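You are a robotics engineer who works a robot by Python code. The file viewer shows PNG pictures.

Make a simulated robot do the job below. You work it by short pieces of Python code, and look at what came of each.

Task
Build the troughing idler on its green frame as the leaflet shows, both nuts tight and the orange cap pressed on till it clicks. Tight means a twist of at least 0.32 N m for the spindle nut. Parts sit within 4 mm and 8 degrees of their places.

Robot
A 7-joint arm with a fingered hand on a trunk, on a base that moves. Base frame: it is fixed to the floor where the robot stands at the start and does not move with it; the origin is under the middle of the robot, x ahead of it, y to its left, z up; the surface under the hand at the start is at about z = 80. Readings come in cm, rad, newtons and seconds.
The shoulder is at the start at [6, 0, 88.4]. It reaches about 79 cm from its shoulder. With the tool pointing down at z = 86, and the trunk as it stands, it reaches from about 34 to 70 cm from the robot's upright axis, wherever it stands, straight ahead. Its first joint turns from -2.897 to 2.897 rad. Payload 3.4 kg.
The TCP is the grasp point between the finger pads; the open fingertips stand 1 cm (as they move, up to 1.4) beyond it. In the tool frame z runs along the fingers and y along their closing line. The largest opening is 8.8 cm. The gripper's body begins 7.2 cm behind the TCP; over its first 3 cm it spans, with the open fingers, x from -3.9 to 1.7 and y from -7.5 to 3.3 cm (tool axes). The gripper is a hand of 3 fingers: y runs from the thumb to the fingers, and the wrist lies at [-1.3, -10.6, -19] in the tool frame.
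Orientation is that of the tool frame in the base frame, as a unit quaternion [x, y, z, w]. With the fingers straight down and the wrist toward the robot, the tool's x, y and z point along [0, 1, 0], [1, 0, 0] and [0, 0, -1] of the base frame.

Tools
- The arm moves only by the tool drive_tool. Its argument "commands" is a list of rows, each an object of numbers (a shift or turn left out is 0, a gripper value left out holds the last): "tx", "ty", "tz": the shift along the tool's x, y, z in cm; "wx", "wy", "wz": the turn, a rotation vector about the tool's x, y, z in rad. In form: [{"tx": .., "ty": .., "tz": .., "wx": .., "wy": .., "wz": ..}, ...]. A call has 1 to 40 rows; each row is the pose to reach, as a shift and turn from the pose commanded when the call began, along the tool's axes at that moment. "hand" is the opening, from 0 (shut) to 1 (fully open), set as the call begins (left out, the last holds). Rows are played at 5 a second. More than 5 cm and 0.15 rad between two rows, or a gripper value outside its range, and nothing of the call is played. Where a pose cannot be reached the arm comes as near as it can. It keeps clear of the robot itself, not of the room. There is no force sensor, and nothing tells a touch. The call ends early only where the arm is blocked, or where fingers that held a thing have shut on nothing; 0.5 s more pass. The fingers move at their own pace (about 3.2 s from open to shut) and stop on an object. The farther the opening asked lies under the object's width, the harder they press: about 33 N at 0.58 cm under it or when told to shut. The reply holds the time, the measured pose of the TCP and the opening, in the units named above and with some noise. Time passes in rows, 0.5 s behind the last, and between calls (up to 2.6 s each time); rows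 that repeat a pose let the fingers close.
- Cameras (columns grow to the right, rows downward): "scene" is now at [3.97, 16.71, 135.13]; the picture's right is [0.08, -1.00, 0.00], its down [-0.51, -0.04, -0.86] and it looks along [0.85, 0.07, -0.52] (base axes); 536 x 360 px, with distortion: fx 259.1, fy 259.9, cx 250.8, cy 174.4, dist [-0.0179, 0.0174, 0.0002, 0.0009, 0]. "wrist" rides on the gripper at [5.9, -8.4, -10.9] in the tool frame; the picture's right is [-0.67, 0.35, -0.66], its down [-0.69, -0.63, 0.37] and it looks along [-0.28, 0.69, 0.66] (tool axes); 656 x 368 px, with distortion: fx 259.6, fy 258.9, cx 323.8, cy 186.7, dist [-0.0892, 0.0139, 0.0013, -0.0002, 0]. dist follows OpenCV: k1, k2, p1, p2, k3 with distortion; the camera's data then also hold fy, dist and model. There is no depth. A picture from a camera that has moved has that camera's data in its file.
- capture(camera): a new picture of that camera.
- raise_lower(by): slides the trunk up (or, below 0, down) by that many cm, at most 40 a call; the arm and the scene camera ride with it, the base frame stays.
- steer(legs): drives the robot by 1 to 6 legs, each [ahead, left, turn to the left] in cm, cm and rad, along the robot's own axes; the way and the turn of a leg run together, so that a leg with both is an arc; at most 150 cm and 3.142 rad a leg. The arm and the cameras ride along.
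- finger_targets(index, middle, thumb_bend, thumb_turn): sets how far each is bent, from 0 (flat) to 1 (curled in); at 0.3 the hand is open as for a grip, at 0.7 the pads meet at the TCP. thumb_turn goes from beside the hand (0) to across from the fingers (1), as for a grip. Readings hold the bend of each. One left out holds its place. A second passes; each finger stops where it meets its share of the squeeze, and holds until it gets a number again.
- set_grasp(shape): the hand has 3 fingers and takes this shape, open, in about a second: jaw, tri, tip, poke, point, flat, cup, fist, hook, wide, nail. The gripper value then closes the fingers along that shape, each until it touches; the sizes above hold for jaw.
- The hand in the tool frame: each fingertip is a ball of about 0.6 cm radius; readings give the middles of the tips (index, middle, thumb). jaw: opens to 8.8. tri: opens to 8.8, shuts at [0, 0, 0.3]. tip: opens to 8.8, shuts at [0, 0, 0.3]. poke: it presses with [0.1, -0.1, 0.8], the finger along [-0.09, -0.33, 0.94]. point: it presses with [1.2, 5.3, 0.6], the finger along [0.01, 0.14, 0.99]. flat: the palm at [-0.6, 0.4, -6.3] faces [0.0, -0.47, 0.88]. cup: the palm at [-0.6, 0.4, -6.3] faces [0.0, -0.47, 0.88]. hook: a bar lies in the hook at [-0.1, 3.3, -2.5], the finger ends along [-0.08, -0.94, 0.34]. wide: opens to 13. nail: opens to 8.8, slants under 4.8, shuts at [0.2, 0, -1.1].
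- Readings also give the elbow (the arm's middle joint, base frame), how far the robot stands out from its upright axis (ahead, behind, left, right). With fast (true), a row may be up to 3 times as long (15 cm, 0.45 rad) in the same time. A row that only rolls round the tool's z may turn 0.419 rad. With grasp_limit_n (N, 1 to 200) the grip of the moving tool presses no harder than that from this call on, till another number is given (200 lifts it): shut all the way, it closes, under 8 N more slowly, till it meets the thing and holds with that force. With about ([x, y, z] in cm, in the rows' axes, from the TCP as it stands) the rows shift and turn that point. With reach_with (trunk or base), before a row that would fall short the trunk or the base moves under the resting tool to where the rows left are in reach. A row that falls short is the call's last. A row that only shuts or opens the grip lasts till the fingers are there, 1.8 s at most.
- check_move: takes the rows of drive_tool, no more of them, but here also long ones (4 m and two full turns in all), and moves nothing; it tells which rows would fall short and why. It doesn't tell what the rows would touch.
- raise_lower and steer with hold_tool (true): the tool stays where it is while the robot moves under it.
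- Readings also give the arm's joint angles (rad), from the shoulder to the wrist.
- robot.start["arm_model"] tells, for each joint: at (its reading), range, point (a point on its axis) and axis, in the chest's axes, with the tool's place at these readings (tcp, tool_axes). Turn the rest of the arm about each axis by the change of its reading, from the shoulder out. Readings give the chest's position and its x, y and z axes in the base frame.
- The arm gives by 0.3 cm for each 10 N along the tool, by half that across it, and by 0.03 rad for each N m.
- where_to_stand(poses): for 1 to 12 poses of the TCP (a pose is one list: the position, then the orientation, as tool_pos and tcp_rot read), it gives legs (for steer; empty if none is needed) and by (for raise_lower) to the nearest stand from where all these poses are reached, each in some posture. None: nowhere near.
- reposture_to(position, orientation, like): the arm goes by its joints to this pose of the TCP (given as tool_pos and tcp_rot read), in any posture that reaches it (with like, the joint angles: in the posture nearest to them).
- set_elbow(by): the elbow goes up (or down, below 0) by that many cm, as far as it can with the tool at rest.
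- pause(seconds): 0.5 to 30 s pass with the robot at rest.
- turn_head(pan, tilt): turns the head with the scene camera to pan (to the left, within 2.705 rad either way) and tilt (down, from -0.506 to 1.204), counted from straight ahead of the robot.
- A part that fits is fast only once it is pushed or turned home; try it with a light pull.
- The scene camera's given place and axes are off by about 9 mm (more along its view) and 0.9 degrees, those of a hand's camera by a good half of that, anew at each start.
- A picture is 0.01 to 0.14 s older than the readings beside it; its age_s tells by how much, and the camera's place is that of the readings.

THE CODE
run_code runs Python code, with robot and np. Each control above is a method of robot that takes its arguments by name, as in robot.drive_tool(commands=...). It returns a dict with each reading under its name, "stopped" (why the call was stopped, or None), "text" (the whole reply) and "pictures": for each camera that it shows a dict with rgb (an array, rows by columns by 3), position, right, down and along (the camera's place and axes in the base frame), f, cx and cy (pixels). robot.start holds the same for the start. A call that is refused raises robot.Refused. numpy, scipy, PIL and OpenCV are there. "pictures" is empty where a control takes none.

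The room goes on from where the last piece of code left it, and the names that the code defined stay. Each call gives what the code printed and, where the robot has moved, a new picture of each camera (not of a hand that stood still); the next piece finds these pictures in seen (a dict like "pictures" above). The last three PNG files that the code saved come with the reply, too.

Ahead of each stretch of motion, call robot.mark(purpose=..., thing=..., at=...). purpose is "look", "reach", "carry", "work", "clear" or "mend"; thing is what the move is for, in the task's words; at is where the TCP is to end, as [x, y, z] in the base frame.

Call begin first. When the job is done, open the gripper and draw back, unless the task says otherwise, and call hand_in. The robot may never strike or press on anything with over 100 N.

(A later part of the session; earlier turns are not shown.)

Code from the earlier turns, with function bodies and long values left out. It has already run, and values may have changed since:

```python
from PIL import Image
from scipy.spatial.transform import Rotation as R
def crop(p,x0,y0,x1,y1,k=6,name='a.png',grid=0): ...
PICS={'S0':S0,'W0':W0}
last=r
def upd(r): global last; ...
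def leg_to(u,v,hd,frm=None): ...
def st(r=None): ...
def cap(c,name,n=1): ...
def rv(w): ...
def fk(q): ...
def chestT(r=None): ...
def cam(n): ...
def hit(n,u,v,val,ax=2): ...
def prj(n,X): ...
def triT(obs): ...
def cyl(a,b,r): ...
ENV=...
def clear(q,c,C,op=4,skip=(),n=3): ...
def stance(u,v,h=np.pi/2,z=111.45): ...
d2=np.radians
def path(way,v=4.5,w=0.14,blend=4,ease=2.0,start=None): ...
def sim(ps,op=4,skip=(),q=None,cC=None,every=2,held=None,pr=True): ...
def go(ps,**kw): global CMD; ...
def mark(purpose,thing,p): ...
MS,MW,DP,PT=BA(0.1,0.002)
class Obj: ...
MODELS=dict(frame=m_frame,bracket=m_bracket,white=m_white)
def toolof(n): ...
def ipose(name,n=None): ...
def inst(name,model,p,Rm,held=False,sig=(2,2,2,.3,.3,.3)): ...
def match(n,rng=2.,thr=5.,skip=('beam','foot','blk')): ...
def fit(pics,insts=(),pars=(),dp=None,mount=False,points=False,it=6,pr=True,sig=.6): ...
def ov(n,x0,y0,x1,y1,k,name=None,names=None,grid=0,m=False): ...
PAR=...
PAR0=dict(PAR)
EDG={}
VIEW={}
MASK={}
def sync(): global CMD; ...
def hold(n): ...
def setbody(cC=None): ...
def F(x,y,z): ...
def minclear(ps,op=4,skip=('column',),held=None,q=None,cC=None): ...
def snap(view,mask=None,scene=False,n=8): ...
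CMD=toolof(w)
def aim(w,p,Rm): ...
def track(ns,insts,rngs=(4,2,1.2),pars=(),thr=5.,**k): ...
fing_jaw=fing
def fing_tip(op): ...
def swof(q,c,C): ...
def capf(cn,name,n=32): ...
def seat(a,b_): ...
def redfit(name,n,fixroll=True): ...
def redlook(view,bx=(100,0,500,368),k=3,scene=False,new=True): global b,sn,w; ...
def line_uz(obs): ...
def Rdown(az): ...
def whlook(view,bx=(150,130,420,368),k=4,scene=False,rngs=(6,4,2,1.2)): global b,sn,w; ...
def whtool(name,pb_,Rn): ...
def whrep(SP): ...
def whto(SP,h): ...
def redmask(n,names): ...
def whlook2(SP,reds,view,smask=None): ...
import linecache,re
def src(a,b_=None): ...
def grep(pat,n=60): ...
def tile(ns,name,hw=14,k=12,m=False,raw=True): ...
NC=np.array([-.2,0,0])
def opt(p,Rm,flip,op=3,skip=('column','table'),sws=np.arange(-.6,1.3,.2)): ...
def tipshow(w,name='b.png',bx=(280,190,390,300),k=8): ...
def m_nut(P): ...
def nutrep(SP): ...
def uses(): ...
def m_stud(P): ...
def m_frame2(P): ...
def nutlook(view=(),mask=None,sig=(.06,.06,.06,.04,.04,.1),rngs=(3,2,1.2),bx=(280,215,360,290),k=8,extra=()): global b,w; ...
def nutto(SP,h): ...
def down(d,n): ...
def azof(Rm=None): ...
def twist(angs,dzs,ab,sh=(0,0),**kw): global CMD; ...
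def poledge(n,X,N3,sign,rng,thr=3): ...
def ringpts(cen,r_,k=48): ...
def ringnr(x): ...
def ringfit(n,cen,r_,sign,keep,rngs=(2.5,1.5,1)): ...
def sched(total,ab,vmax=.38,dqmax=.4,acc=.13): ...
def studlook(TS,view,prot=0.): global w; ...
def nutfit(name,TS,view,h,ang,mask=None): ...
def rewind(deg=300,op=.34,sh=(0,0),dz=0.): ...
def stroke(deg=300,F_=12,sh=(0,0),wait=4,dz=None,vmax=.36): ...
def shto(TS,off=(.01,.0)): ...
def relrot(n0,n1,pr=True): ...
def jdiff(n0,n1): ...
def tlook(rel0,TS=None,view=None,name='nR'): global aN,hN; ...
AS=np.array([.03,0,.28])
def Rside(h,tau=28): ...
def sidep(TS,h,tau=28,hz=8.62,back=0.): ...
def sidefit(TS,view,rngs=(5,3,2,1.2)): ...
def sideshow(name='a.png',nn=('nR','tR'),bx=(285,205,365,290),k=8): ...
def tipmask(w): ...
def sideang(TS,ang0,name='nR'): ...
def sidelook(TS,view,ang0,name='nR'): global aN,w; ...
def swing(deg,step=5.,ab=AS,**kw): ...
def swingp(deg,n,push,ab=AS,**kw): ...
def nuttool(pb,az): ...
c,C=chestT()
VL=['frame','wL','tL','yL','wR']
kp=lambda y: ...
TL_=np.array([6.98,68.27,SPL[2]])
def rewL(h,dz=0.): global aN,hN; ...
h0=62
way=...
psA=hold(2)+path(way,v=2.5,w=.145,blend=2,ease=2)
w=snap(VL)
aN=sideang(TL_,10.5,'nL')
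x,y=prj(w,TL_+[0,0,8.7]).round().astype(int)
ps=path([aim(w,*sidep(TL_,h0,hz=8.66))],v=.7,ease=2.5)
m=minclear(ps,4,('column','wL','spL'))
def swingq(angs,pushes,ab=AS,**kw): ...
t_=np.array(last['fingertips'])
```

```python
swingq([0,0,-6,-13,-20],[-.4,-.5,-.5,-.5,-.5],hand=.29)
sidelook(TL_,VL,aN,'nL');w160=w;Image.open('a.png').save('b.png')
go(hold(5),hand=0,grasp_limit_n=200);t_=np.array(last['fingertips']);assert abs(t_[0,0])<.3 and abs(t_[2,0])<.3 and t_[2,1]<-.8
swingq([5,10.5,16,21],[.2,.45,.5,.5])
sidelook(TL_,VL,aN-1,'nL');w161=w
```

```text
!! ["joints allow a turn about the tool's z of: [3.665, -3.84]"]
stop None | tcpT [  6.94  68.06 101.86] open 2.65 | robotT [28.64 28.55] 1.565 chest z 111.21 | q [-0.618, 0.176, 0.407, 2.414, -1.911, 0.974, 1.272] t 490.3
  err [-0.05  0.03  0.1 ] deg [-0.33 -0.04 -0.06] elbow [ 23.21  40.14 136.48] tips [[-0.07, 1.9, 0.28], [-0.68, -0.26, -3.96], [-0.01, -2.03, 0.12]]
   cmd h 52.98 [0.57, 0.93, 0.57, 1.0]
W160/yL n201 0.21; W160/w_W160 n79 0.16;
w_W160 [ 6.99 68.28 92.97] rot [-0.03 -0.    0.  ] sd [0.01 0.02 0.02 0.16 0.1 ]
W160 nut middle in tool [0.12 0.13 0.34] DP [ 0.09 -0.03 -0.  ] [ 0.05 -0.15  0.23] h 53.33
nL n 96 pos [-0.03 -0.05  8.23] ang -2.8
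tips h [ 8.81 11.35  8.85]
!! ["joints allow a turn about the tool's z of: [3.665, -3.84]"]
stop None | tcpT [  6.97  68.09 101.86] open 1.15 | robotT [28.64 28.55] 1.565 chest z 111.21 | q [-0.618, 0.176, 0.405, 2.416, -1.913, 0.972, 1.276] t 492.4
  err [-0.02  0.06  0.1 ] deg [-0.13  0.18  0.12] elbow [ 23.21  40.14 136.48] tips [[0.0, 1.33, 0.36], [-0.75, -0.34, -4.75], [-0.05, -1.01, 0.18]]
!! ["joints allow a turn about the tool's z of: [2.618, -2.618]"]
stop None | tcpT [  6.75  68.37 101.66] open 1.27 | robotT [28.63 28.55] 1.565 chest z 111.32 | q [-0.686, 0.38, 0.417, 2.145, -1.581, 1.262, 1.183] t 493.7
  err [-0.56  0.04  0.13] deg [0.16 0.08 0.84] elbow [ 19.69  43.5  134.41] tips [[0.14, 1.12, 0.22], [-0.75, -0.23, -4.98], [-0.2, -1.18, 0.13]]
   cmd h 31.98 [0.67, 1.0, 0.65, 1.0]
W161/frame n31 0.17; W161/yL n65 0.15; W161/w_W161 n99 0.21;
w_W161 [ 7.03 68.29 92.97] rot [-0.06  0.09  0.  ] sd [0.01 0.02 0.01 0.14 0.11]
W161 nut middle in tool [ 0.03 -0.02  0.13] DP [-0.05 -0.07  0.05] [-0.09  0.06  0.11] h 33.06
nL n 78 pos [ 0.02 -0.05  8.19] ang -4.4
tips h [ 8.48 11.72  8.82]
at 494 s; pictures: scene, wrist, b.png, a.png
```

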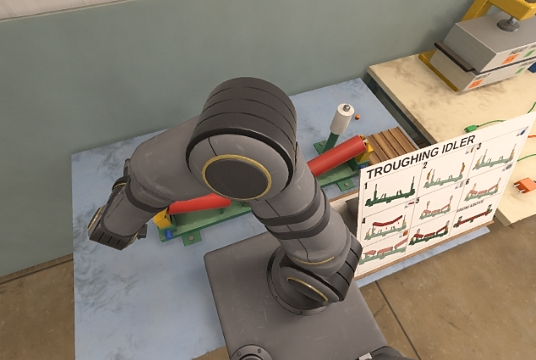

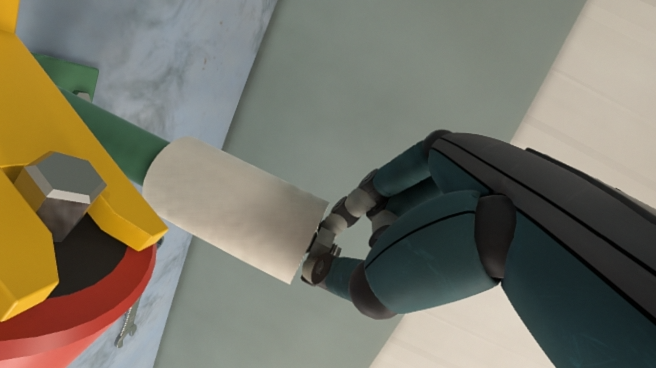

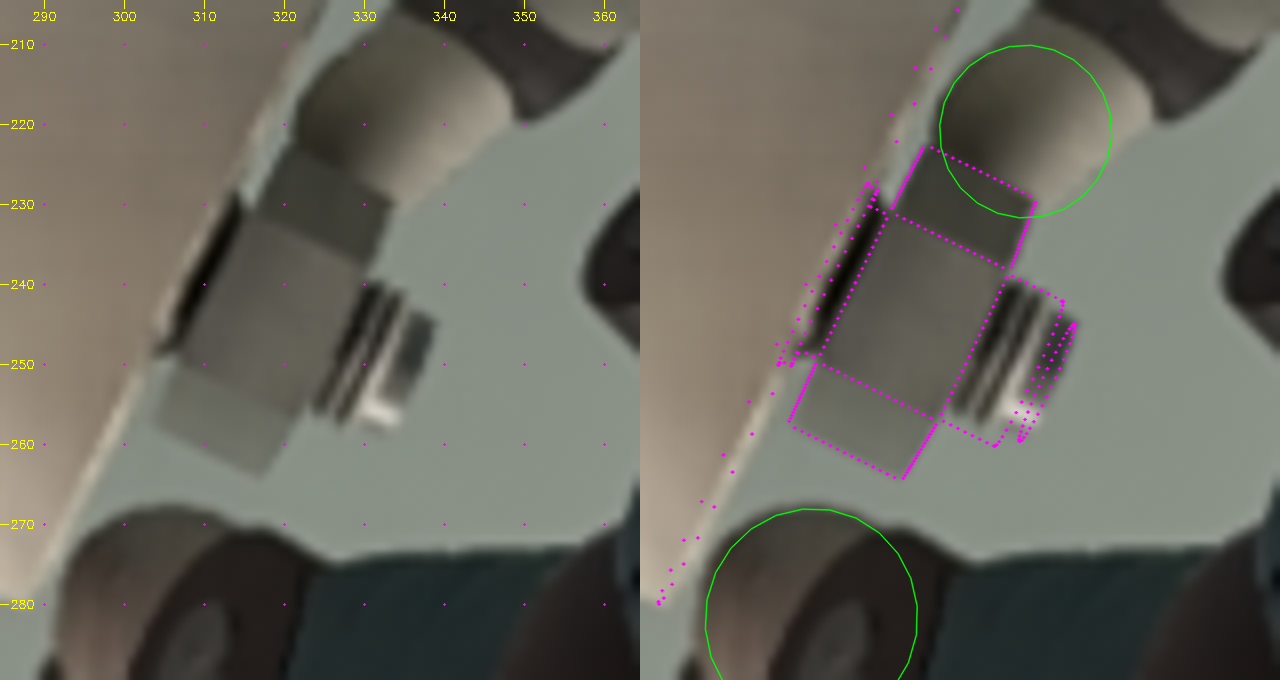

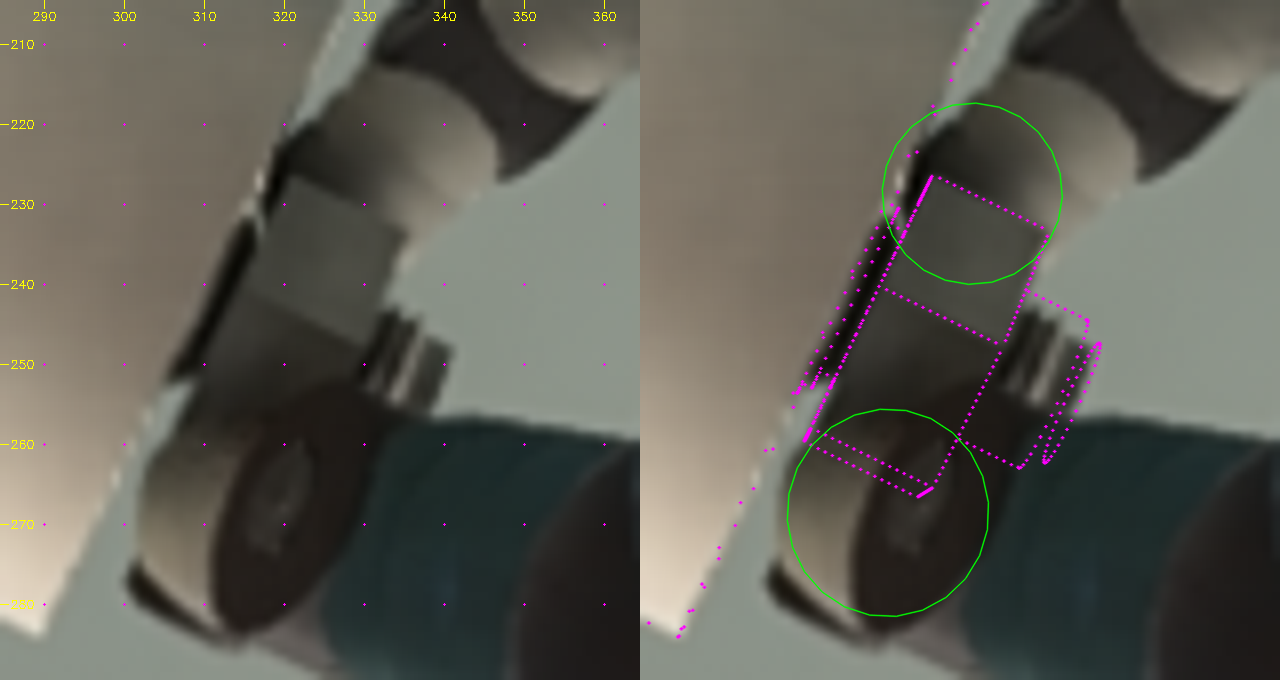

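```python
def m_cap(P):
    o=Obj();o.cyl((0,0,0),(0,0,P['c_h']),P['c_r'],'body');return o.done()
MODELS['cap']=m_cap
for k_,v_ in dict(c_h=1.5,c_r=.75).items(): PAR[k_]=PAR0[k_]=v_
print(triT([('W105',316.5,118),('W146',129,274)]) if False else hit('W146',129,274,81.5),hit('W105',316.5,118,81.5))
pc=hit('W146',129,274,81.5);inst('cap','cap',[pc[0],pc[1],80],np.eye(3),False,sig=(.5,.5,0,0,0,0));CN=['W104','W105','W106','W143','W144','W145']
for n in CN:
    if 'cap' not in VIEW[n]: VIEW[n]=VIEW[n]+['cap']
track(CN,['cap'],(4,3,2,1.2),pars=('c_h','c_r'),thr=3);PC=ipose('cap')[0]
def tileP(ns,P_,hw,k,names=None):
    out=[]
    for n in ns:
        x,y=prj(n,P_).round().astype(int);H_,W_=PICS[n]['rgb'].shape[:2];x=int(np.clip(x,hw,W_-hw));y=int(np.clip(y,hw,H_-hw))
        out.append(np.vstack([crop(PICS[n],x-hw,y-hw,x+hw,y+hw,k,None,5)]+([ov(n,x-hw,y-hw,x+hw,y+hw,k,names=names)] if names else [])))
    return np.hstack(out)
Image.fromarray(tileP(['W104','W106','W143','W73'],PC+[0,0,.8],21,8,['cap'])).save('a.png')
NP=np.array([31.95,53.55,83.3]);cand=[]
for n in PICS:
    if n[0]=='W' and n[1:].isdigit():
        try:
            cc,Rc=cam(n);Xc=(NP-cc)@Rc
            if Xc[2]>2:
                x,y=prj(n,NP)
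                if 8<x<420 and 8<y<360 and np.abs(Xc[:2]/Xc[2]).max()<1.6: cand.append((round(Xc[2],1),n,int(x),int(y),round(np.degrees(np.arcsin((cc-NP)[2]/np.linalg.norm(cc-NP))))))
        except Exception as e: pass
cand.sort();print(cand[:14])
Image.fromarray(np.vstack([tileP([t[1] for t in cand[i:i+5]],NP,22,6) for i in(0,5)])).save('b.png')
```

```text
[75.41 78.4  81.5 ] [75.18 78.53 81.5 ]
W104/n1 n89 0.25; W104/n2 n55 0.24; W104/cap n56 0.25; W105/n1 n101 0.18; W105/n2 n63 0.21; W105/cap n65 0.18; W106/n1 n111 0.23; W106/n2 n60 0.19; W106/cap n67 0.24; W143/n2 n86 0.16; W143/cap n57 0.08; W144/n2 n94 0.21; W144/cap n70 0.12; W145/n2 n123 0.15; W145/cap n83 0.14;
cap [75.48 78.42 80.  ] rot [0. 0. 0.] sd [0.01 0.01]
c_h 1.379(0.01), c_r 0.750(0.00)
[]
Traceback (most recent call last):
  File "code280", line 27, in <module>
    Image.fromarray(np.vstack([tileP([t[1] for t in cand[i:i+5]],NP,22,6) for i in(0,5)])).save('b.png')
                               ~~~~~^^^^^^^^^^^^^^^^^^^^^^^^^^^^^^^^^^^^^
  File "code280", line 15, in tileP
    return np.hstack(out)
           ~~~~~~~~~^^^^^
ValueError: need at least one array to concatenate
at 494 s; pictures: a.png
```

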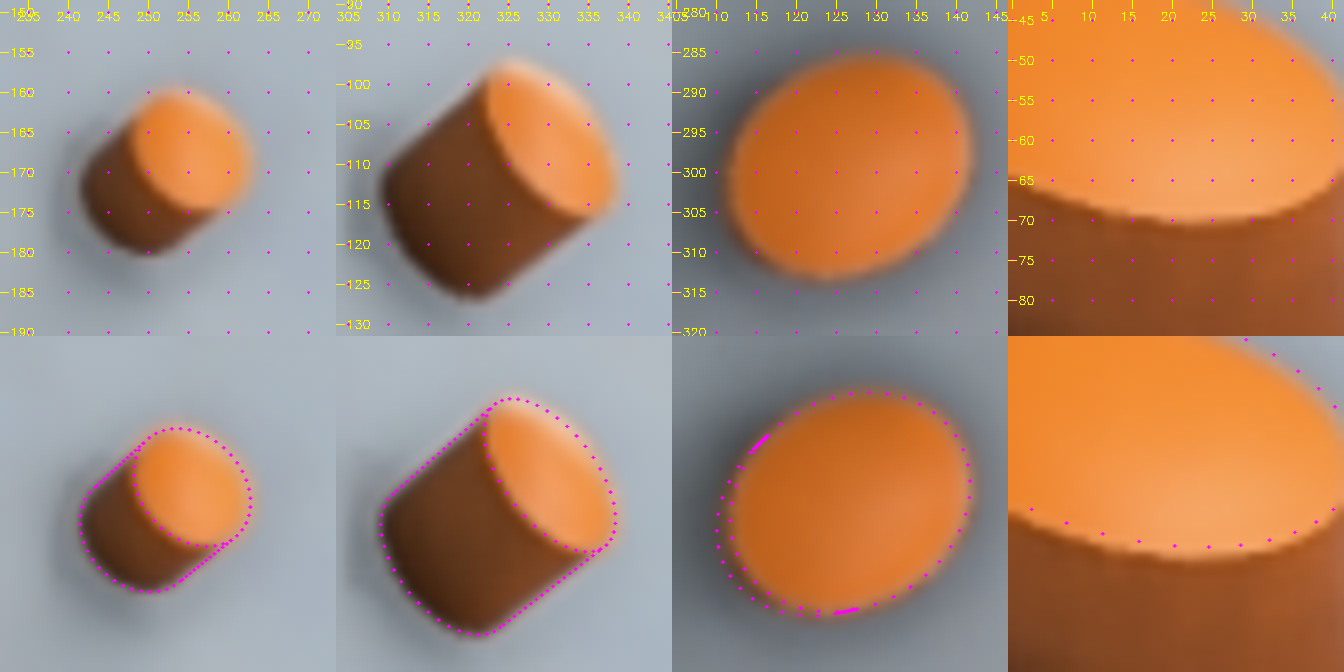

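```python
cand=[]
for n in PICS:
    if n[0]=='W' and n[1:].isdigit():
        try:
            cc,Rc=cam(n);Xc=(NP-cc)@Rc
            if Xc[2]>2:
                x,y=prj(n,NP)
                if 8<x<420 and 8<y<360 and np.abs(Xc[:2]/Xc[2]).max()<1.6: cand.append((round(float(Xc[2]),1),n,int(x),int(y),round(float(np.degrees(np.arcsin((cc-NP)[2]/np.linalg.norm(cc-NP)))))))
        except Exception as e: print(n,repr(e))
cand.sort();print(cand[:16])
Image.fromarray(np.vstack([tileP([t[1] for t in cand[i:i+5]],NP,22,6) for i in(0,5,10)])).save('b.png')
```

```text
.ndarray' object is not callable")
W28 TypeError("'numpy.ndarray' object is not callable")
W29 TypeError("'numpy.ndarray' object is not callable")
W30 TypeError("'numpy.ndarray' object is not callable")
W31 TypeError("'numpy.ndarray' object is not callable")
W32 TypeError("'numpy.ndarray' object is not callable")
W33 TypeError("'numpy.ndarray' object is not callable")
W34 TypeError("'numpy.ndarray' object is not callable")
W35 TypeError("'numpy.ndarray' object is not callable")
W36 TypeError("'numpy.ndarray' object is not callable")
W37 TypeError("'numpy.ndarray' object is not callable")
W38 TypeError("'numpy.ndarray' object is not callable")
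W39 TypeError("'numpy.ndarray' object is not callable")
W40 TypeError("'numpy.ndarray' object is not callable")
W41 TypeError("'numpy.ndarray' object is not callable")
W42 TypeError("'numpy.ndarray' object is not callable")
W43 TypeError("'numpy.ndarray' object is not callable")
W44 TypeError("'numpy.ndarray' object is not callable")
W45 TypeError("'numpy.ndarray' object is not callable")
W46 TypeError("'numpy.ndarray' object is not callable")
W47 TypeError("'numpy.ndarray' object is not callable")
W48 TypeError("'numpy.ndarray' object is not callable")
W49 TypeError("'numpy.ndarray' object is not callable")
W50 TypeError("'numpy.ndarray' object is not callable")
W51 TypeError("'numpy.ndarray' object is not callable")
W52 TypeError("'numpy.ndarray' object is not callable")
W53 TypeError("'numpy.ndarray' object is not callable")
W54 TypeError("'numpy.ndarray' object is not callable")
W55 TypeError("'numpy.ndarray' object is not callable")
W56 TypeError("'numpy.ndarray' object is not callable")
W57 TypeError("'numpy.ndarray' object is not callable")
W58 TypeError("'numpy.ndarray' object is not callable")
W59 TypeError("'numpy.ndarray' object is not callable")
W60 TypeError("'numpy.ndarray' object is not callable")
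W61 TypeError("'numpy.ndarray' object is not callable")
W62 TypeError("'numpy.ndarray' object is not callable")
W63 TypeError("'numpy.ndarray' object is not callable")
W64 TypeError("'numpy.ndarray' object is not callable")
W65 TypeError("'numpy.ndarray' object is not callable")
W66 TypeError("'numpy.ndarray' object is not callable")
W67 TypeError("'numpy.ndarray' object is not callable")
W68 TypeError("'numpy.ndarray' object is not callable")
W69 TypeError("'numpy.ndarray' object is not callable")
W70 TypeError("'numpy.ndarray' object is not callable")
W71 TypeError("'numpy.ndarray' object is not callable")
W72 TypeError("'numpy.ndarray' object is not callable")
W73 TypeError("'numpy.ndarray' object is not callable")
W74 TypeError("'numpy.ndarray' object is not callable")
W75 TypeError("'numpy.ndarray' object is not callable")
W76 TypeError("'numpy.ndarray' object is not callable")
W77 TypeError("'numpy.ndarray' object is not callable")
W78 TypeError("'numpy.ndarray' object is not callable")
W79 TypeError("'numpy.ndarray' object is not callable")
W80 TypeError("'numpy.ndarray' object is not callable")
W81 TypeError("'numpy.ndarray' object is not callable")
W82 TypeError("'numpy.ndarray' object is not callable")
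W83 TypeError("'numpy.ndarray' object is not callable")
W84 TypeError("'numpy.ndarray' object is not callable")
W85 TypeError("'numpy.ndarray' object is not callable")
W86 TypeError("'numpy.ndarray' object is not callable")
W87 TypeError("'numpy.ndarray' object is not callable")
W88 TypeError("'numpy.ndarray' object is not callable")
W89 TypeError("'numpy.ndarray' object is not callable")
W90 TypeError("'numpy.ndarray' object is not callable")
W91 TypeError("'numpy.ndarray' object is not callable")
W92 TypeError("'numpy.ndarray' object is not callable")
W93 TypeError("'numpy.ndarray' object is not callable")
W94 TypeError("'numpy.ndarray' object is not callable")
W95 TypeError("'numpy.ndarray' object is not callable")
W96 TypeError("'numpy.ndarray' object is not callable")
W97 TypeError("'numpy.ndarray' object is not callable")
W98 TypeError("'numpy.ndarray' object is not callable")
W99 TypeError("'numpy.ndarray' object is not callable")
W100 TypeError("'numpy.ndarray' object is not callable")
W101 TypeError("'numpy.ndarray' object is not callable")
W102 TypeError("'numpy.ndarray' object is not callable")
W103 TypeError("'numpy.ndarray' object is not callable")
W104 TypeError("'numpy.ndarray' object is not callable")
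W105 TypeError("'numpy.ndarray' object is not callable")
W106 TypeError("'numpy.ndarray' object is not callable")
W107 TypeError("'numpy.ndarray' object is not callable")
W108 TypeError("'numpy.ndarray' object is not callable")
W109 TypeError("'numpy.ndarray' object is not callable")
W110 TypeError("'numpy.ndarray' object is not callable")
W111 TypeError("'numpy.ndarray' object is not callable")
W112 TypeError("'numpy.ndarray' object is not callable")
W113 TypeError("'numpy.ndarray' object is not callable")
W114 TypeError("'numpy.ndarray' object is not callable")
W115 TypeError("'numpy.ndarray' object is not callable")
W116 TypeError("'numpy.ndarray' object is not callable")
W117 TypeError("'numpy.ndarray' object is not callable")
W118 TypeError("'numpy.ndarray' object is not callable")
W119 TypeError("'numpy.ndarray' object is not callable")
W120 TypeError("'numpy.ndarray' object is not callable")
W121 TypeError("'numpy.ndarray' object is not callable")
W122 TypeError("'numpy.ndarray' object is not callable")
W123 TypeError("'numpy.ndarray' object is not callable")
W124 TypeError("'numpy.ndarray' object is not callable")
W125 TypeError("'numpy.ndarray' object is not callable")
W126 TypeError("'numpy.ndarray' object is not callable")
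W127 TypeError("'numpy.ndarray' object is not callable")
W128 TypeError("'numpy.ndarray' object is not callable")
W129 TypeError("'numpy.ndarray' object is not callable")
W130 TypeError("'numpy.ndarray' object is not callable")
W131 TypeError("'numpy.ndarray' object is not callable")
W132 TypeError("'numpy.ndarray' object is not callable")
W133 TypeError("'numpy.ndarray' object is not callable")
W134 TypeError("'numpy.ndarray' object is not callable")
W135 TypeError("'numpy.ndarray' object is not callable")
W136 TypeError("'numpy.ndarray' object is not callable")
W137 TypeError("'numpy.ndarray' object is not callable")
W138 TypeError("'numpy.ndarray' object is not callable")
W139 TypeError("'numpy.ndarray' object is not callable")
W140 TypeError("'numpy.ndarray' object is not callable")
W141 TypeError("'numpy.ndarray' object is not callable")
W142 TypeError("'numpy.ndarray' object is not callable")
W143 TypeError("'numpy.ndarray' object is not callable")
W144 TypeError("'numpy.ndarray' object is not callable")
W145 TypeError("'numpy.ndarray' object is not callable")
W146 TypeError("'numpy.ndarray' object is not callable")
W147 TypeError("'numpy.ndarray' object is not callable")
W148 TypeError("'numpy.ndarray' object is not callable")
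W149 TypeError("'numpy.ndarray' object is not callable")
W150 TypeError("'numpy.ndarray' object is not callable")
W151 TypeError("'numpy.ndarray' object is not callable")
W152 TypeError("'numpy.ndarray' object is not callable")
W153 TypeError("'numpy.ndarray' object is not callable")
W154 TypeError("'numpy.ndarray' object is not callable")
W155 TypeError("'numpy.ndarray' object is not callable")
W156 TypeError("'numpy.ndarray' object is not callable")
W157 TypeError("'numpy.ndarray' object is not callable")
W158 TypeError("'numpy.ndarray' object is not callable")
W159 TypeError("'numpy.ndarray' object is not callable")
W160 TypeError("'numpy.ndarray' object is not callable")
W161 TypeError("'numpy.ndarray' object is not callable")
[]
Traceback (most recent call last):
  File "code281", line 11, in <module>
    Image.fromarray(np.vstack([tileP([t[1] for t in cand[i:i+5]],NP,22,6) for i in(0,5,10)])).save('b.png')
                               ~~~~~^^^^^^^^^^^^^^^^^^^^^^^^^^^^^^^^^^^^^
  File "code280", line 15, in tileP
    return np.hstack(out)
           ~~~~~~~~~^^^^^
ValueError: need at least one array to concatenate
at 494 s; pictures: none, as the robot has not moved
```

```python
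import traceback
try: cam('W100')
except Exception: print(traceback.format_exc())
grep(r'def Rc\(|^Rc=|;Rc=|def pc\(|def cc\(|def Xc\(',10)
defs=set()
for k,v in list(linecache.cache.items()):
    if len(v)>=3 and k.startswith('code'):
        for l in v[2]: defs|=set(re.findall(r'^def (\w+)\(',l))|set(re.findall(r'(?:^|;)(\w+)=lambda',l))
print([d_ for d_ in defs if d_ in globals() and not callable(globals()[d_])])
```

```text
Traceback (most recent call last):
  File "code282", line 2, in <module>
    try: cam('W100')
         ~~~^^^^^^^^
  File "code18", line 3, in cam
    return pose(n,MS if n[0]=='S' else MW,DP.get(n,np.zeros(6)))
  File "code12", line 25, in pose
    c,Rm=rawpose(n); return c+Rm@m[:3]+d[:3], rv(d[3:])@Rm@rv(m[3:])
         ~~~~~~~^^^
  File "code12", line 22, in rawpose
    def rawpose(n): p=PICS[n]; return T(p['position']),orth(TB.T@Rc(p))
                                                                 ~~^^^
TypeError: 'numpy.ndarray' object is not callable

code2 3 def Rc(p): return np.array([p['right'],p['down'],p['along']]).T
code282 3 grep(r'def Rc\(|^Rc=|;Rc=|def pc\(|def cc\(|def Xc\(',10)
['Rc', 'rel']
at 494 s; pictures: none, as the robot has not moved
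```

```python
def Rc(p): return np.array([p['right'],p['down'],p['along']]).T
print(uses().get('rel'))
def views(P_):
    out=[]
    for n in PICS:
        if n[0]=='W' and n[1:].isdigit():
            cc,Rm=cam(n);Xc=(P_-cc)@Rm
            if Xc[2]>2:
                x,y=prj(n,P_)
                if 8<x<420 and 8<y<360 and np.abs(Xc[:2]/Xc[2]).max()<1.6: out.append((round(float(Xc[2]),1),n,int(x),int(y),round(float(np.degrees(np.arcsin((cc-P_)[2]/np.linalg.norm(cc-P_)))))))
    return sorted(out)
cand=views(NP);print(cand[:16])
Image.fromarray(np.vstack([tileP([t[1] for t in cand[i:i+5]],NP,22,6) for i in(0,5,10)])).save('b.png')
```

```text
None
[(17.3, 'W33', 142, 199, 44), (17.3, 'W34', 142, 199, 44), (20.1, 'W32', 161, 224, 49), (20.5, 'W84', 307, 204, 45), (20.6, 'W85', 309, 203, 45), (21.0, 'W35', 163, 237, 52), (22.5, 'W83', 287, 213, 49), (23.8, 'W82', 270, 224, 53), (24.5, 'W9', 80, 348, 65), (25.5, 'W98', 13, 99, 55), (27.2, 'W46', 228, 213, 24), (27.7, 'W31', 215, 254, 59), (29.0, 'W154', 132, 48, 44), (29.0, 'W155', 131, 49, 44), (29.3, 'W153', 132, 50, 45), (29.4, 'W150', 132, 55, 45)]
at 494 s; pictures: b.png
```

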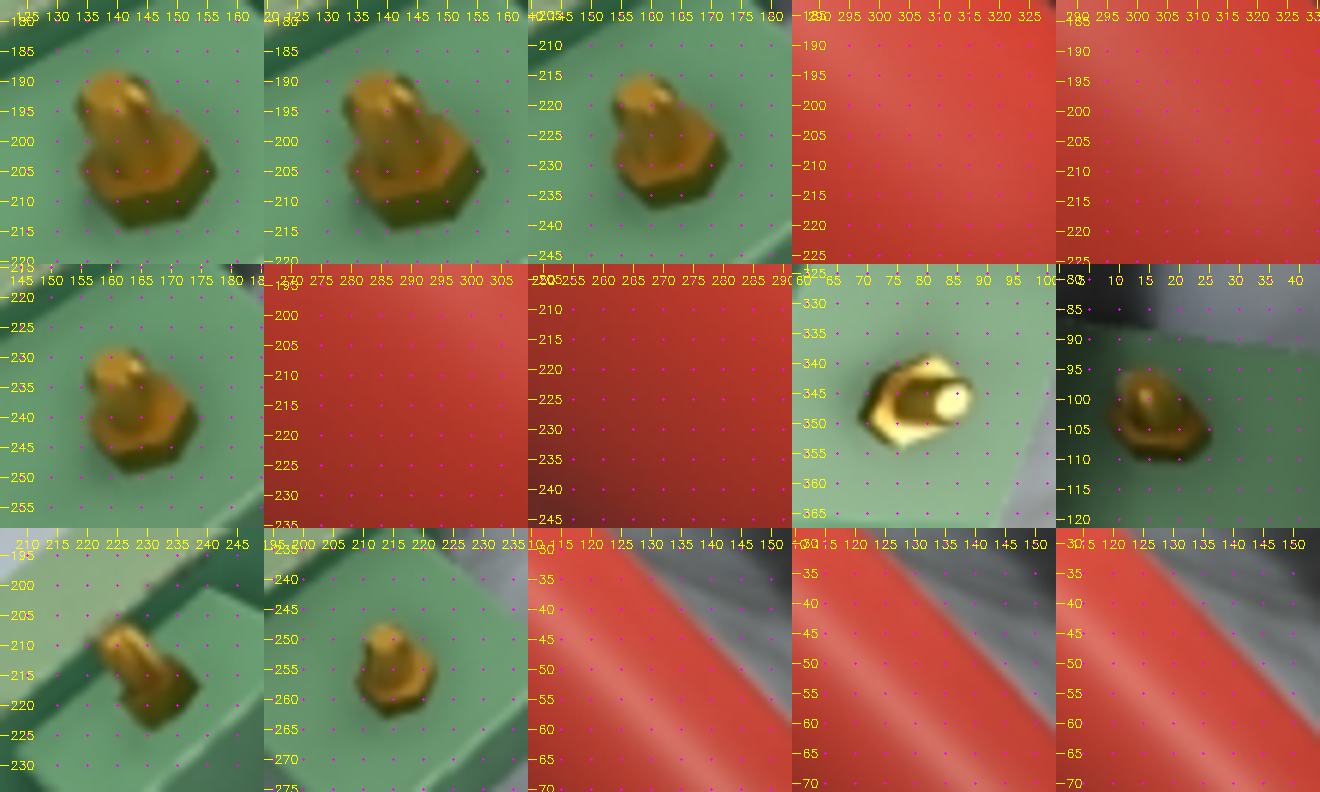

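```python
def m_nip(P):
    o=Obj();r_=P['g_af']/np.sqrt(3);a_=np.arange(6)*np.pi/3
    o.prism([(r_*np.cos(t),r_*np.sin(t),0) for t in a_],[(r_*np.cos(t),r_*np.sin(t),P['g_h']) for t in a_],tag='hex')
    o.cyl((0,0,P['g_h']),(0,0,P['g_z']),P['g_r'],'stem',ends=(0,1));return o.done()
MODELS['nip']=m_nip
for k_,v_ in dict(g_af=1.2,g_h=.5,g_z=1.8,g_r=.33).items(): PAR[k_]=PAR0[k_]=v_
print(F(0,-6,2),hit('W33',140,193,83.8),hit('W46',225,209,83.8),hit('W9',84,346.5,83.8),hit('W98',13,97.5,83.8),hit('W33',144,202,82.5))
NN=['W33','W34','W32','W35','W9','W46','W31','W98'];print([(n,VIEW.get(n)) for n in NN])
p_=hit('W33',144,202,82.5);inst('nip','nip',[p_[0],p_[1],82.0],np.eye(3),False,sig=(.3,.3,.05,0,0,.5))
Image.fromarray(tileP(['W33','W35','W9','W46','W98'],NP,16,8,['nip'])).save('a.png')
```

```text
[31.98 53.74 82.01] [32.02 53.71 83.8 ] [32.03 53.84 83.8 ] [32.03 53.73 83.8 ] [31.97 53.61 83.8 ] [32.06 54.08 82.5 ]
[('W33', ['frame', 'yL', 'yR', 'wh1', 'wh2', 'pin1', 'pin2', 'block', 'riser']), ('W34', ['p2_a', 'frame', 'yL', 'yR', 'wh1', 'wh2', 'pin1', 'block', 'riser']), ('W32', ['frame', 'yL', 'yR', 'wh1', 'wh2', 'pin1', 'pin2', 'block', 'riser']), ('W35', ['frame', 'yR', 'r1', 'r2', 'r3']), ('W9', ['frame', 'y1b', 'r1', 'r2', 'r3']), ('W46', ['frame', 'yL', 'yR', 'wh1', 'wh2', 'pin1', 'block', 'riser']), ('W31', ['frame', 'yL', 'yR', 'r1', 'r2', 'r3']), ('W98', ['wb_98', 'frame', 'yR2', 'n1'])]
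at 494 s; pictures: a.png
```

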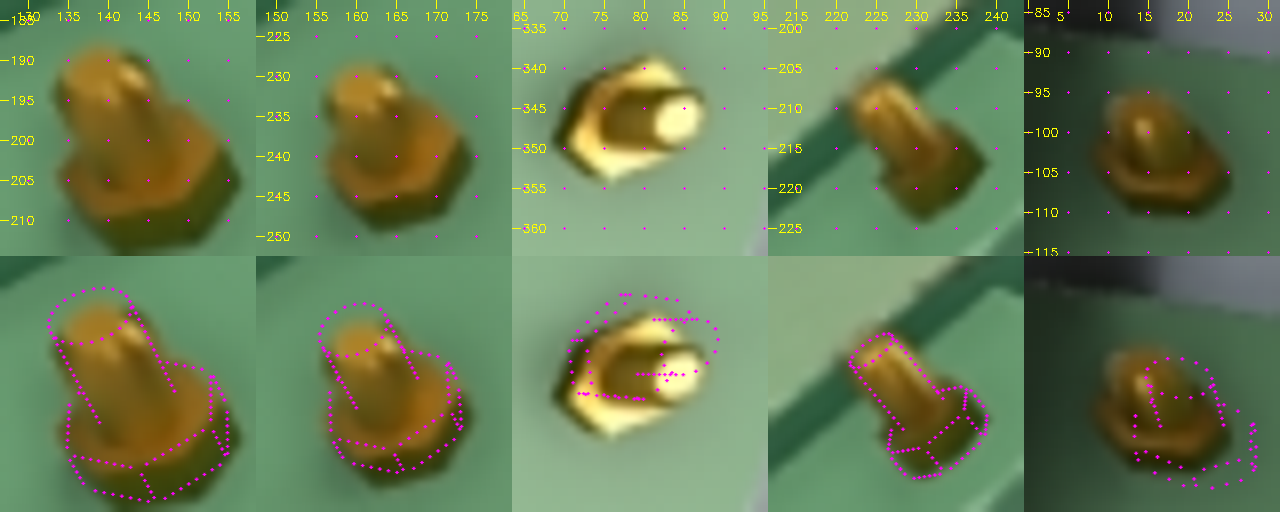

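```python
inst('nip','nip',[32.0,53.74,82.0],rv([0,0,d2(30)]),False,sig=(.3,.3,.04,0,0,.3));PAR['g_h']=PAR0['g_h']=.65;PAR['g_af']=PAR0['g_af']=1.28
V0={n:VIEW[n] for n in NN};K0={k_:v for k_,v in EDG.items() if k_[0] in NN}
for rng in(3,2,1.2,1):
    for n in NN: VIEW[n]=['nip'];m0=MASK.get(n,[]);MASK[n]=[];match(n,rng,4);MASK[n]=m0
    fit(NN,['nip'],('g_af','g_h','g_z','g_r'),dp=[],pr=rng==1)
for n in NN: VIEW[n]=V0[n]
EDG.update(K0);NP0=ipose('nip')[0]
Image.fromarray(tileP(['W33','W35','W9','W46','W98'],NP,16,8,['nip'])).save('a.png')
fing=fing_jaw;c0_,C0_=c,C
for v_ in(33,35,36):
    c,C=stance(28.8,v_,z=111.25);setbody((c,C))
    for az in(-15,0,15,30,45,60,75,90):
        L,o=opt(PC+[0,0,1.2]-Rdown(az)@NC,Rdown(az),False)
        if o: print(v_,az,L,[(float(t[0]),t[2][0],t[2][1]) for t in o if -.1<t[0]<.9])
c,C=c0_,C0_;setbody();fing=fing_tip
```

```text
W33/nip n45 0.15; W34/nip n46 0.14; W32/nip n30 0.09; W35/nip n31 0.18; W9/nip n19 0.41; W46/nip n27 0.26; W31/nip n16 0.32; W98/nip n18 0.37;
nip [31.98 53.78 82.14] rot [0.   0.   0.26] sd [0.01 0.01 0.02 1.65]
g_af 1.206(0.01), g_h 0.592(0.02), g_z 1.633(0.02), g_r 0.395(0.01)
33 -15 55.8 [(0.0, 1.1, 'leaf'), (0.2, 1.5, 'spR'), (0.4, 1.7, 'spR'), (0.6, 1.8, 'nR'), (0.8, 1.7, 'wR')]
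33 0 53.7 [(0.0, 1.0, 'leaf'), (0.2, 1.5, 'wR'), (0.4, 1.5, 'wR'), (0.6, 1.3, 'wR'), (0.8, 1.1, 'wR')]
33 15 52.3 [(0.0, 1.0, 'leaf'), (0.2, 1.0, 'nR'), (0.4, 0.8, 'nR'), (0.6, 0.5, 'nR'), (0.8, 0.3, 'nR')]
33 30 51.6 [(0.0, 0.7, 'leaf'), (0.2, 1.4, 'nR'), (0.4, 0.9, 'nR'), (0.6, 0.3, 'spR'), (0.8, -0.2, 'nR')]
33 45 51.8 [(0.0, 0.1, 'leaf'), (0.2, 1.2, 'leaf'), (0.4, 2.0, 'wR'), (0.6, 1.3, 'wR'), (0.8, 0.4, 'spR')]
33 60 52.8 [(0.0, -0.8, 'leaf'), (0.2, 0.2, 'leaf'), (0.4, 1.3, 'leaf'), (0.6, 2.2, 'leaf'), (0.8, 1.3, 'spR')]
33 75 54.5 [(0.0, -2.1, 'leaf'), (0.2, -1.2, 'leaf'), (0.4, -0.1, 'leaf'), (0.6, 1.0, 'leaf'), (0.8, 1.9, 'leaf')]
33 90 56.8 [(0.0, -3.1, 'leaf'), (0.2, -2.3, 'leaf'), (0.4, -1.4, 'leaf'), (0.6, -0.6, 'leaf'), (0.8, 0.3, 'leaf')]
35 -15 54.3 [(0.0, 1.8, 'leaf'), (0.2, 2.6, 'spR'), (0.4, 2.9, 'spR'), (0.6, 3.1, 'nR'), (0.8, 2.9, 'wR')]
35 0 52.3 [(0.0, 1.8, 'leaf'), (0.2, 2.1, 'wR'), (0.4, 2.1, 'wR'), (0.6, 1.9, 'wR'), (0.8, 1.8, 'wR')]
35 15 50.9 [(0.0, 1.6, 'leaf'), (0.2, 1.4, 'spR'), (0.4, 1.2, 'spR'), (0.6, 1.0, 'nR'), (0.8, 0.7, 'wR')]
35 30 50.3 [(0.0, 1.3, 'leaf'), (0.2, 1.7, 'nR'), (0.4, 1.2, 'nR'), (0.6, 0.7, 'nR'), (0.8, 0.2, 'nR')]
35 45 50.6 [(0.0, 0.9, 'leaf'), (0.2, 1.9, 'leaf'), (0.4, 2.2, 'wR'), (0.6, 1.5, 'wR'), (0.8, 0.7, 'spR')]
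35 60 51.7 [(0.0, 0.2, 'leaf'), (0.2, 1.1, 'leaf'), (0.4, 2.1, 'leaf'), (0.6, 2.5, 'spR'), (0.8, 1.3, 'spR')]
35 75 53.5 [(0.0, -0.5, 'leaf'), (0.2, 0.3, 'leaf'), (0.4, 1.1, 'leaf'), (0.6, 2.0, 'leaf'), (0.8, 2.3, 'spR')]
35 90 55.8 [(0.0, -1.6, 'leaf'), (0.2, -0.6, 'leaf'), (0.4, 0.1, 'leaf'), (0.6, 0.8, 'leaf'), (0.8, 1.5, 'leaf')]
36 -15 53.6 [(0.0, 2.3, 'leaf'), (0.2, 3.1, 'spR'), (0.4, 3.4, 'spR'), (0.6, 3.5, 'wR'), (0.8, 3.5, 'wR')]
36 0 51.6 [(0.0, 2.2, 'leaf'), (0.2, 2.4, 'wR'), (0.4, 2.3, 'wR'), (0.6, 2.2, 'wR'), (0.8, 2.1, 'wR')]
36 15 50.3 [(0.0, 1.8, 'nR'), (0.2, 1.6, 'spR'), (0.4, 1.5, 'nR'), (0.6, 1.3, 'nR'), (0.8, 1.0, 'wR')]
36 30 49.7 [(0.0, 1.7, 'leaf'), (0.2, 1.8, 'nR'), (0.4, 1.3, 'spR'), (0.6, 0.9, 'nR'), (0.8, 0.4, 'nR')]
36 45 50.0 [(0.0, 1.2, 'leaf'), (0.2, 2.3, 'leaf'), (0.4, 2.3, 'wR'), (0.6, 1.7, 'nR'), (0.8, 0.8, 'spR')]
36 60 51.2 [(0.0, 0.5, 'leaf'), (0.2, 1.5, 'leaf'), (0.4, 2.5, 'leaf'), (0.6, 2.6, 'spR'), (0.8, 1.4, 'spR')]
36 75 53.0 [(0.0, -0.2, 'leaf'), (0.2, 0.7, 'leaf'), (0.4, 1.6, 'leaf'), (0.6, 2.5, 'leaf'), (0.8, 2.3, 'spR')]
36 90 55.3 [(0.0, -1.0, 'leaf'), (0.2, -0.2, 'leaf'), (0.4, 0.6, 'leaf'), (0.6, 1.4, 'leaf'), (0.8, 2.1, 'leaf')]
at 494 s; pictures: a.png
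```

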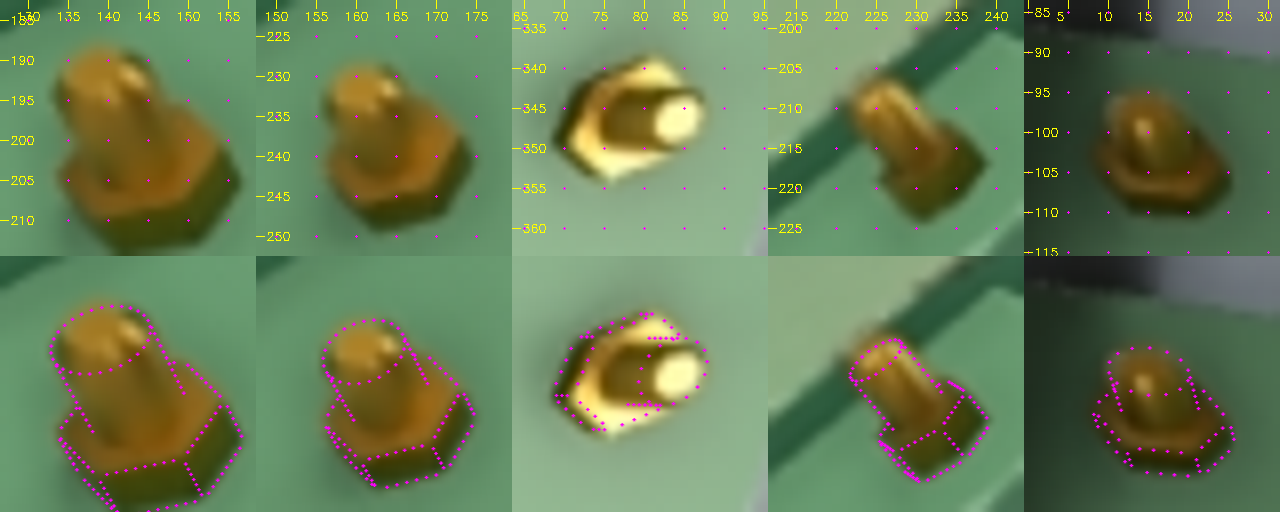

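```python
ENV['nL']=cyl(TL_+[0,0,8],TL_+[0,0,9.1],1.)
p0_=CMD[0]-CMD[1][:,2]*.55
way=[(p0_-CMD[1][:,2]*1.2+[0,0,2.8],CMD[1]),(TL_+[4,1,15],Rside(15,50)),(np.array([27,70,107.]),Rdown(65))]
psA=[(CMD[0]-CMD[1][:,2]*.4,CMD[1]),(p0_,CMD[1]),(p0_,CMD[1])]+path(way,v=3.5,w=.145,blend=2.5,ease=2,start=(p0_,CMD[1]));qe=sim(psA,3.2,('column',),every=2);print(swof(qe,c,C))
fing=fing_jaw;cC2=stance(28.6,35.7,z=111.25);setbody(cC2);p_,R_,_,_=fk(qe);st0=(cC2[0]+cC2[1]@p_,cC2[1]@R_)
Rg=Rdown(-18);gp=PC+[0,0,1.15]-Rg@[-.2,0,0]
way2=[(np.array([52,81,106.]),Rdown(20)),(gp+[-3,1,11],Rdown(-15)),(gp+[0,0,2],Rg),(gp,Rg)]
ps=path(way2,v=4.5,w=.145,blend=5,ease=2.5,start=st0);q2=sim(ps,5,('column','table'),q=qe,cC=cC2,every=2);print(swof(q2,*cC2))
setbody();fing=fing_tip
```

```text
0 [  7.    68.14 101.72] [-0.69  0.38  0.42  2.14 -1.57  1.27  1.18] e0.0 dq0.02 [(-0.1, 'wL', 'tip'), (0.5, 'nL', 'tip')] 
1 [  6.89  68.07 101.79] [-0.69  0.38  0.42  2.14 -1.56  1.28  1.18] e0.0 dq0.00 [(-0.1, 'wL', 'tip'), (0.5, 'nL', 'tip')] 
2 [  6.89  68.07 101.79] [-0.69  0.38  0.42  2.14 -1.56  1.28  1.18] e0.0 dq0.00 [(-0.1, 'wL', 'tip'), (0.5, 'nL', 'tip')] 
4 [  7.12  67.91 105.78] [-0.65  0.25  0.45  2.1  -1.41  1.24  1.07] e0.0 dq0.12 [(2.6, 'spL', 'tip'), (2.9, 'nL', 'tip')] 
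6 [ 10.04  68.94 107.42] [-0.53  0.11  0.41  2.08 -1.18  1.11  1.01] e0.0 dq0.12 [(4.9, 'spL', 'tip'), (5.1, 'nL', 'tip')] 
8 [ 14.18  69.42 107.75] [-0.43 -0.02  0.34  2.14 -1.03  0.98  1.05] e0.0 dq0.07 [(7.7, 'wL', 'tip'), (7.9, 'nL', 'tip')] 
10 [ 18.84  69.63 107.48] [-0.34 -0.14  0.24  2.23 -0.91  0.85  1.11] e0.0 dq0.07 [(9.7, 'mast', 'elb'), (9.8, 'leaf', 'sh')] 
12 [ 23.5   69.84 107.21] [-0.26 -0.22  0.1   2.29 -0.77  0.72  1.11] e0.0 dq0.07 [(9.4, 'mast', 'elb'), (9.8, 'leaf', 'sh')] 
14 [ 27.  70. 107.] [-0.21 -0.26 -0.02  2.32 -0.64  0.64  1.06] e0.0 dq0.05 [(9.4, 'mast', 'elb'), (9.8, 'leaf', 'sh')] 
(np.float64(-0.007684776953485294), array([ 29.55,  31.14, 137.31]))
0 [ 28.77  77.35 106.85] [-0.19 -0.25 -0.04  2.31 -0.65  0.64  1.08] e0.0 dq0.03 [(7.6, 'leaf', 'sh'), (9.4, 'mast', 'elb')] 
2 [ 36.28  78.53 106.58] [-0.08 -0.16 -0.12  2.24 -0.7   0.66  1.15] e0.0 dq0.06 [(7.6, 'leaf', 'sh'), (10.4, 'mast', 'elb')] 
4 [ 44.63  79.84 106.27] [ 0.03 -0.   -0.22  2.08 -0.7   0.68  1.21] e0.0 dq0.09 [(7.6, 'leaf', 'sh'), (11.1, 'mast', 'sh')] 
6 [ 52.87  80.78 104.95] [ 0.12  0.21 -0.3   1.88 -0.64  0.71  1.26] e0.0 dq0.11 [(7.6, 'leaf', 'sh'), (10.5, 'wR', 'tip')] 
8 [ 60.07  80.45 100.56] [ 0.23  0.45 -0.36  1.71 -0.58  0.68  1.34] e0.0 dq0.12 [(7.6, 'leaf', 'sh'), (8.8, 'wR', 'fing')] 
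10 [67.07 79.98 95.84] [ 0.36  0.72 -0.38  1.46 -0.48  0.71  1.39] e0.0 dq0.14 [(7.1, 'leaf', 'upper'), (8.4, 'wR', 'hand3')] 
12 [73.   79.37 89.98] [ 0.5   1.02 -0.37  1.15 -0.4   0.78  1.44] e0.0 dq0.15 [(5.5, 'leaf', 'upper'), (8.6, 'wR', 'hand1')] 
14 [75.45 78.64 82.83] [ 0.57  1.26 -0.37  0.94 -0.38  0.76  1.49] e0.0 dq0.11 [(4.2, 'leaf', 'upper'), (4.3, 'spR', 'fore')] 
15 [75.54 78.61 81.15] [ 0.58  1.32 -0.37  0.9  -0.38  0.76  1.5 ] e0.0 dq0.05 [(3.2, 'spR', 'fore'), (3.3, 'nR', 'fore')] 
(np.float64(0.36072422969043016), array([ 43.95,  62.85, 114.7 ]))
at 494 s; pictures: none, as the robot has not moved
```

```python
mark('clear','second spindle nut',[27,70,107])
go(psA,hand=.38);assert last['stopped'] is None
mark('reach','orange cap',gp)
upd(robot.steer(legs=[leg_to(28.5,35.6,np.pi/2)]));st();assert last['stopped'] is None
upd(robot.set_grasp(shape='jaw'));fing=fing_jaw;sync();setbody();c,C=chestT()
ps=path(way2[:-2]+[(gp+[0,0,3],Rg)],v=4.5,w=.145,blend=5,ease=2.5);m=minclear(ps+[(gp,Rg)],4,('column','table'));print(m,swof(m['q'],c,C))
cap('scene','S162',16);crop(PICS['S162'],140,90,420,290,4,'a.png')
```

```text
!! ["joints allow a turn about the tool's z of: [2.793, -4.014]"]
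stop None | tcpT [ 26.89  70.09 107.01] open 3.31 | robotT [28.64 28.55] 1.565 chest z 111.22 | q [-0.215, -0.25, -0.012, 2.304, -0.639, 0.646, 1.065] t 497.9
  err [-0.11  0.09  0.01] deg [-0.21 -0.15  0.  ] elbow [ 29.68  31.72 137.44] tips [[0.05, 2.26, 0.29], [-0.72, -0.32, -3.9], [-0.01, -2.39, 0.28]]
stop None | tcpT [ 26.44  76.84 106.95] open 3.31 | robotT [28.45 35.6 ] 1.572 chest z 111.28 | q [-0.215, -0.25, -0.012, 2.304, -0.639, 0.646, 1.065] t 499.0
{'arm': (3.1, 'nR', 'fore', 15), 'held': (99,), 'e': np.float64(0.01), 'dq': np.float64(0.18), 'q': array([ 0.59,  1.33, -0.36,  0.88, -0.37,  0.77,  1.5 ])} (np.float64(0.3601435163674929), array([ 43.93,  62.65, 114.43]))
at 500 s; pictures: scene, wrist, a.png
```

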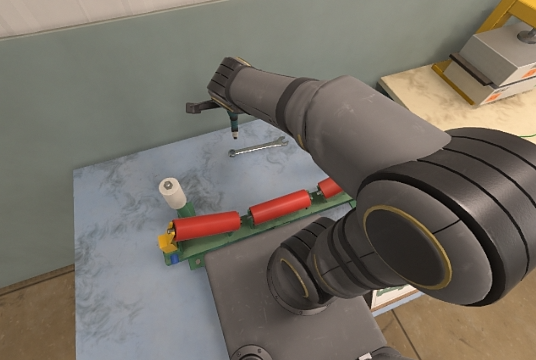

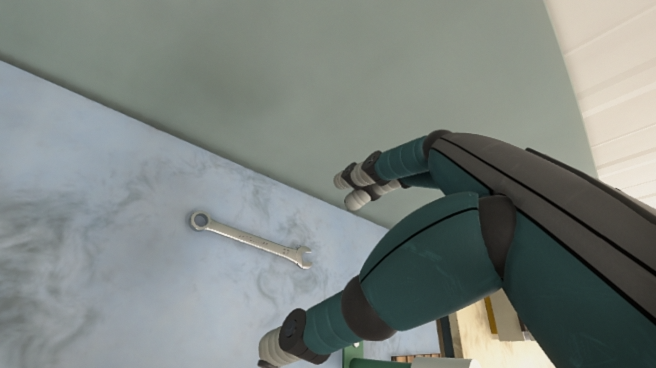

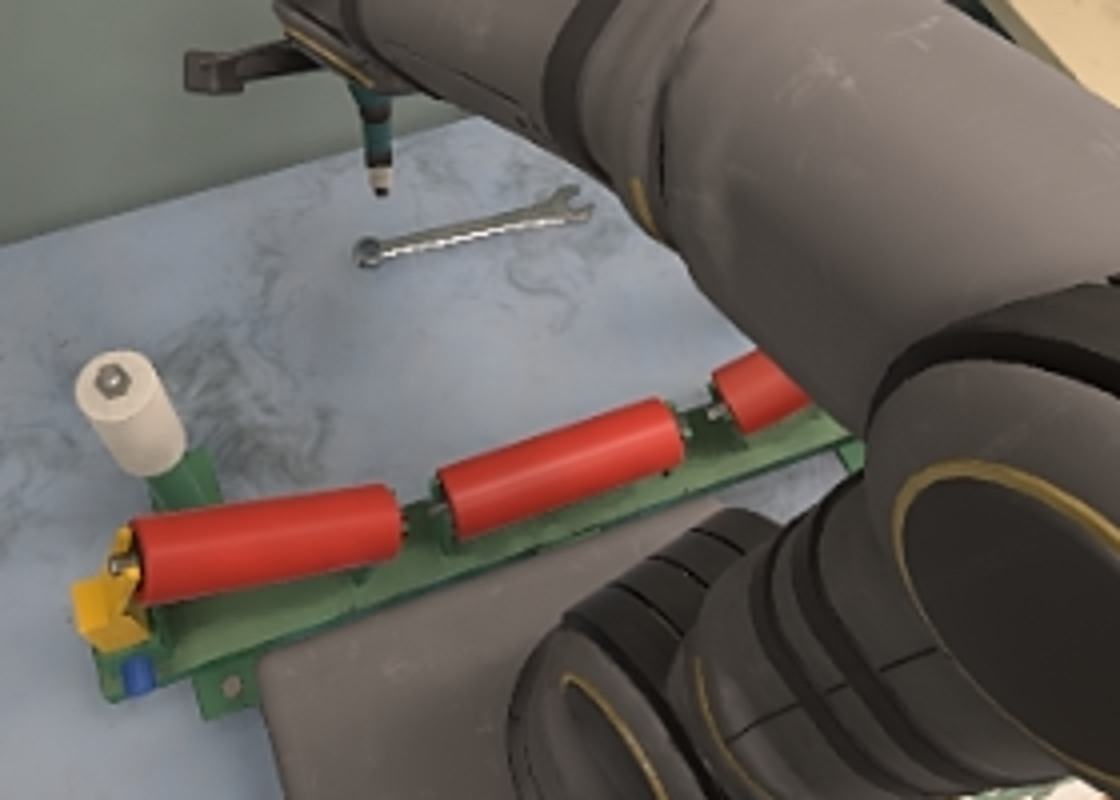

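```python
ps=path(way2[:-2]+[(gp+[0,0,2.2],Rg)],v=4.5,w=.145,blend=5,ease=3)
go(ps,hand=.3);print(swof(np.array(last['joint angles']),c,C),clear(np.array(last['joint angles']),c,C,3,('column','table')))
w=snap(['cap']);capf('wrist',w,16);track([w],[],(5,3,2,1.2),thr=3);print(w,DP[w]);pt,Rt=toolof(w);print('tool-gp',pt-gp,np.degrees(R.from_matrix(Rt@Rg.T).as_rotvec()))
ov(w,240,180,400,330,5,'a.png',m=True)
```

```text
!! ["joints allow a turn about the tool's z of: [0.175, -1.92]"]
stop None | tcpT [75.7  78.76 83.04] open 2.72 | robotT [28.46 35.6 ] 1.572 chest z 111.17 | q [0.578, 1.286, -0.379, 0.89, -0.347, 0.791, 1.463] t 503.8
  err [ 0.16  0.15 -0.31] deg [-0.19  0.12 -0.2 ] elbow [ 43.51  62.45 115.58] tips [[0.56, 1.92, 0.33], [-0.88, 1.9, 0.35], [0.0, -2.03, 0.19]]
(np.float64(0.36837484295926126), array([ 43.72,  62.61, 115.56])) [(4.1, 'leaf', 'upper'), (4.3, 'spR', 'fore'), (4.5, 'nR', 'fore')]
W162/cap n53 0.11;
W162 [ 0.03 -0.01  0.05 -0.   -0.    0.  ]
tool-gp [ 0.26 -0.01  2.04] [-0.24 -0.14 -0.2 ]
at 504 s; pictures: scene, wrist, a.png
```

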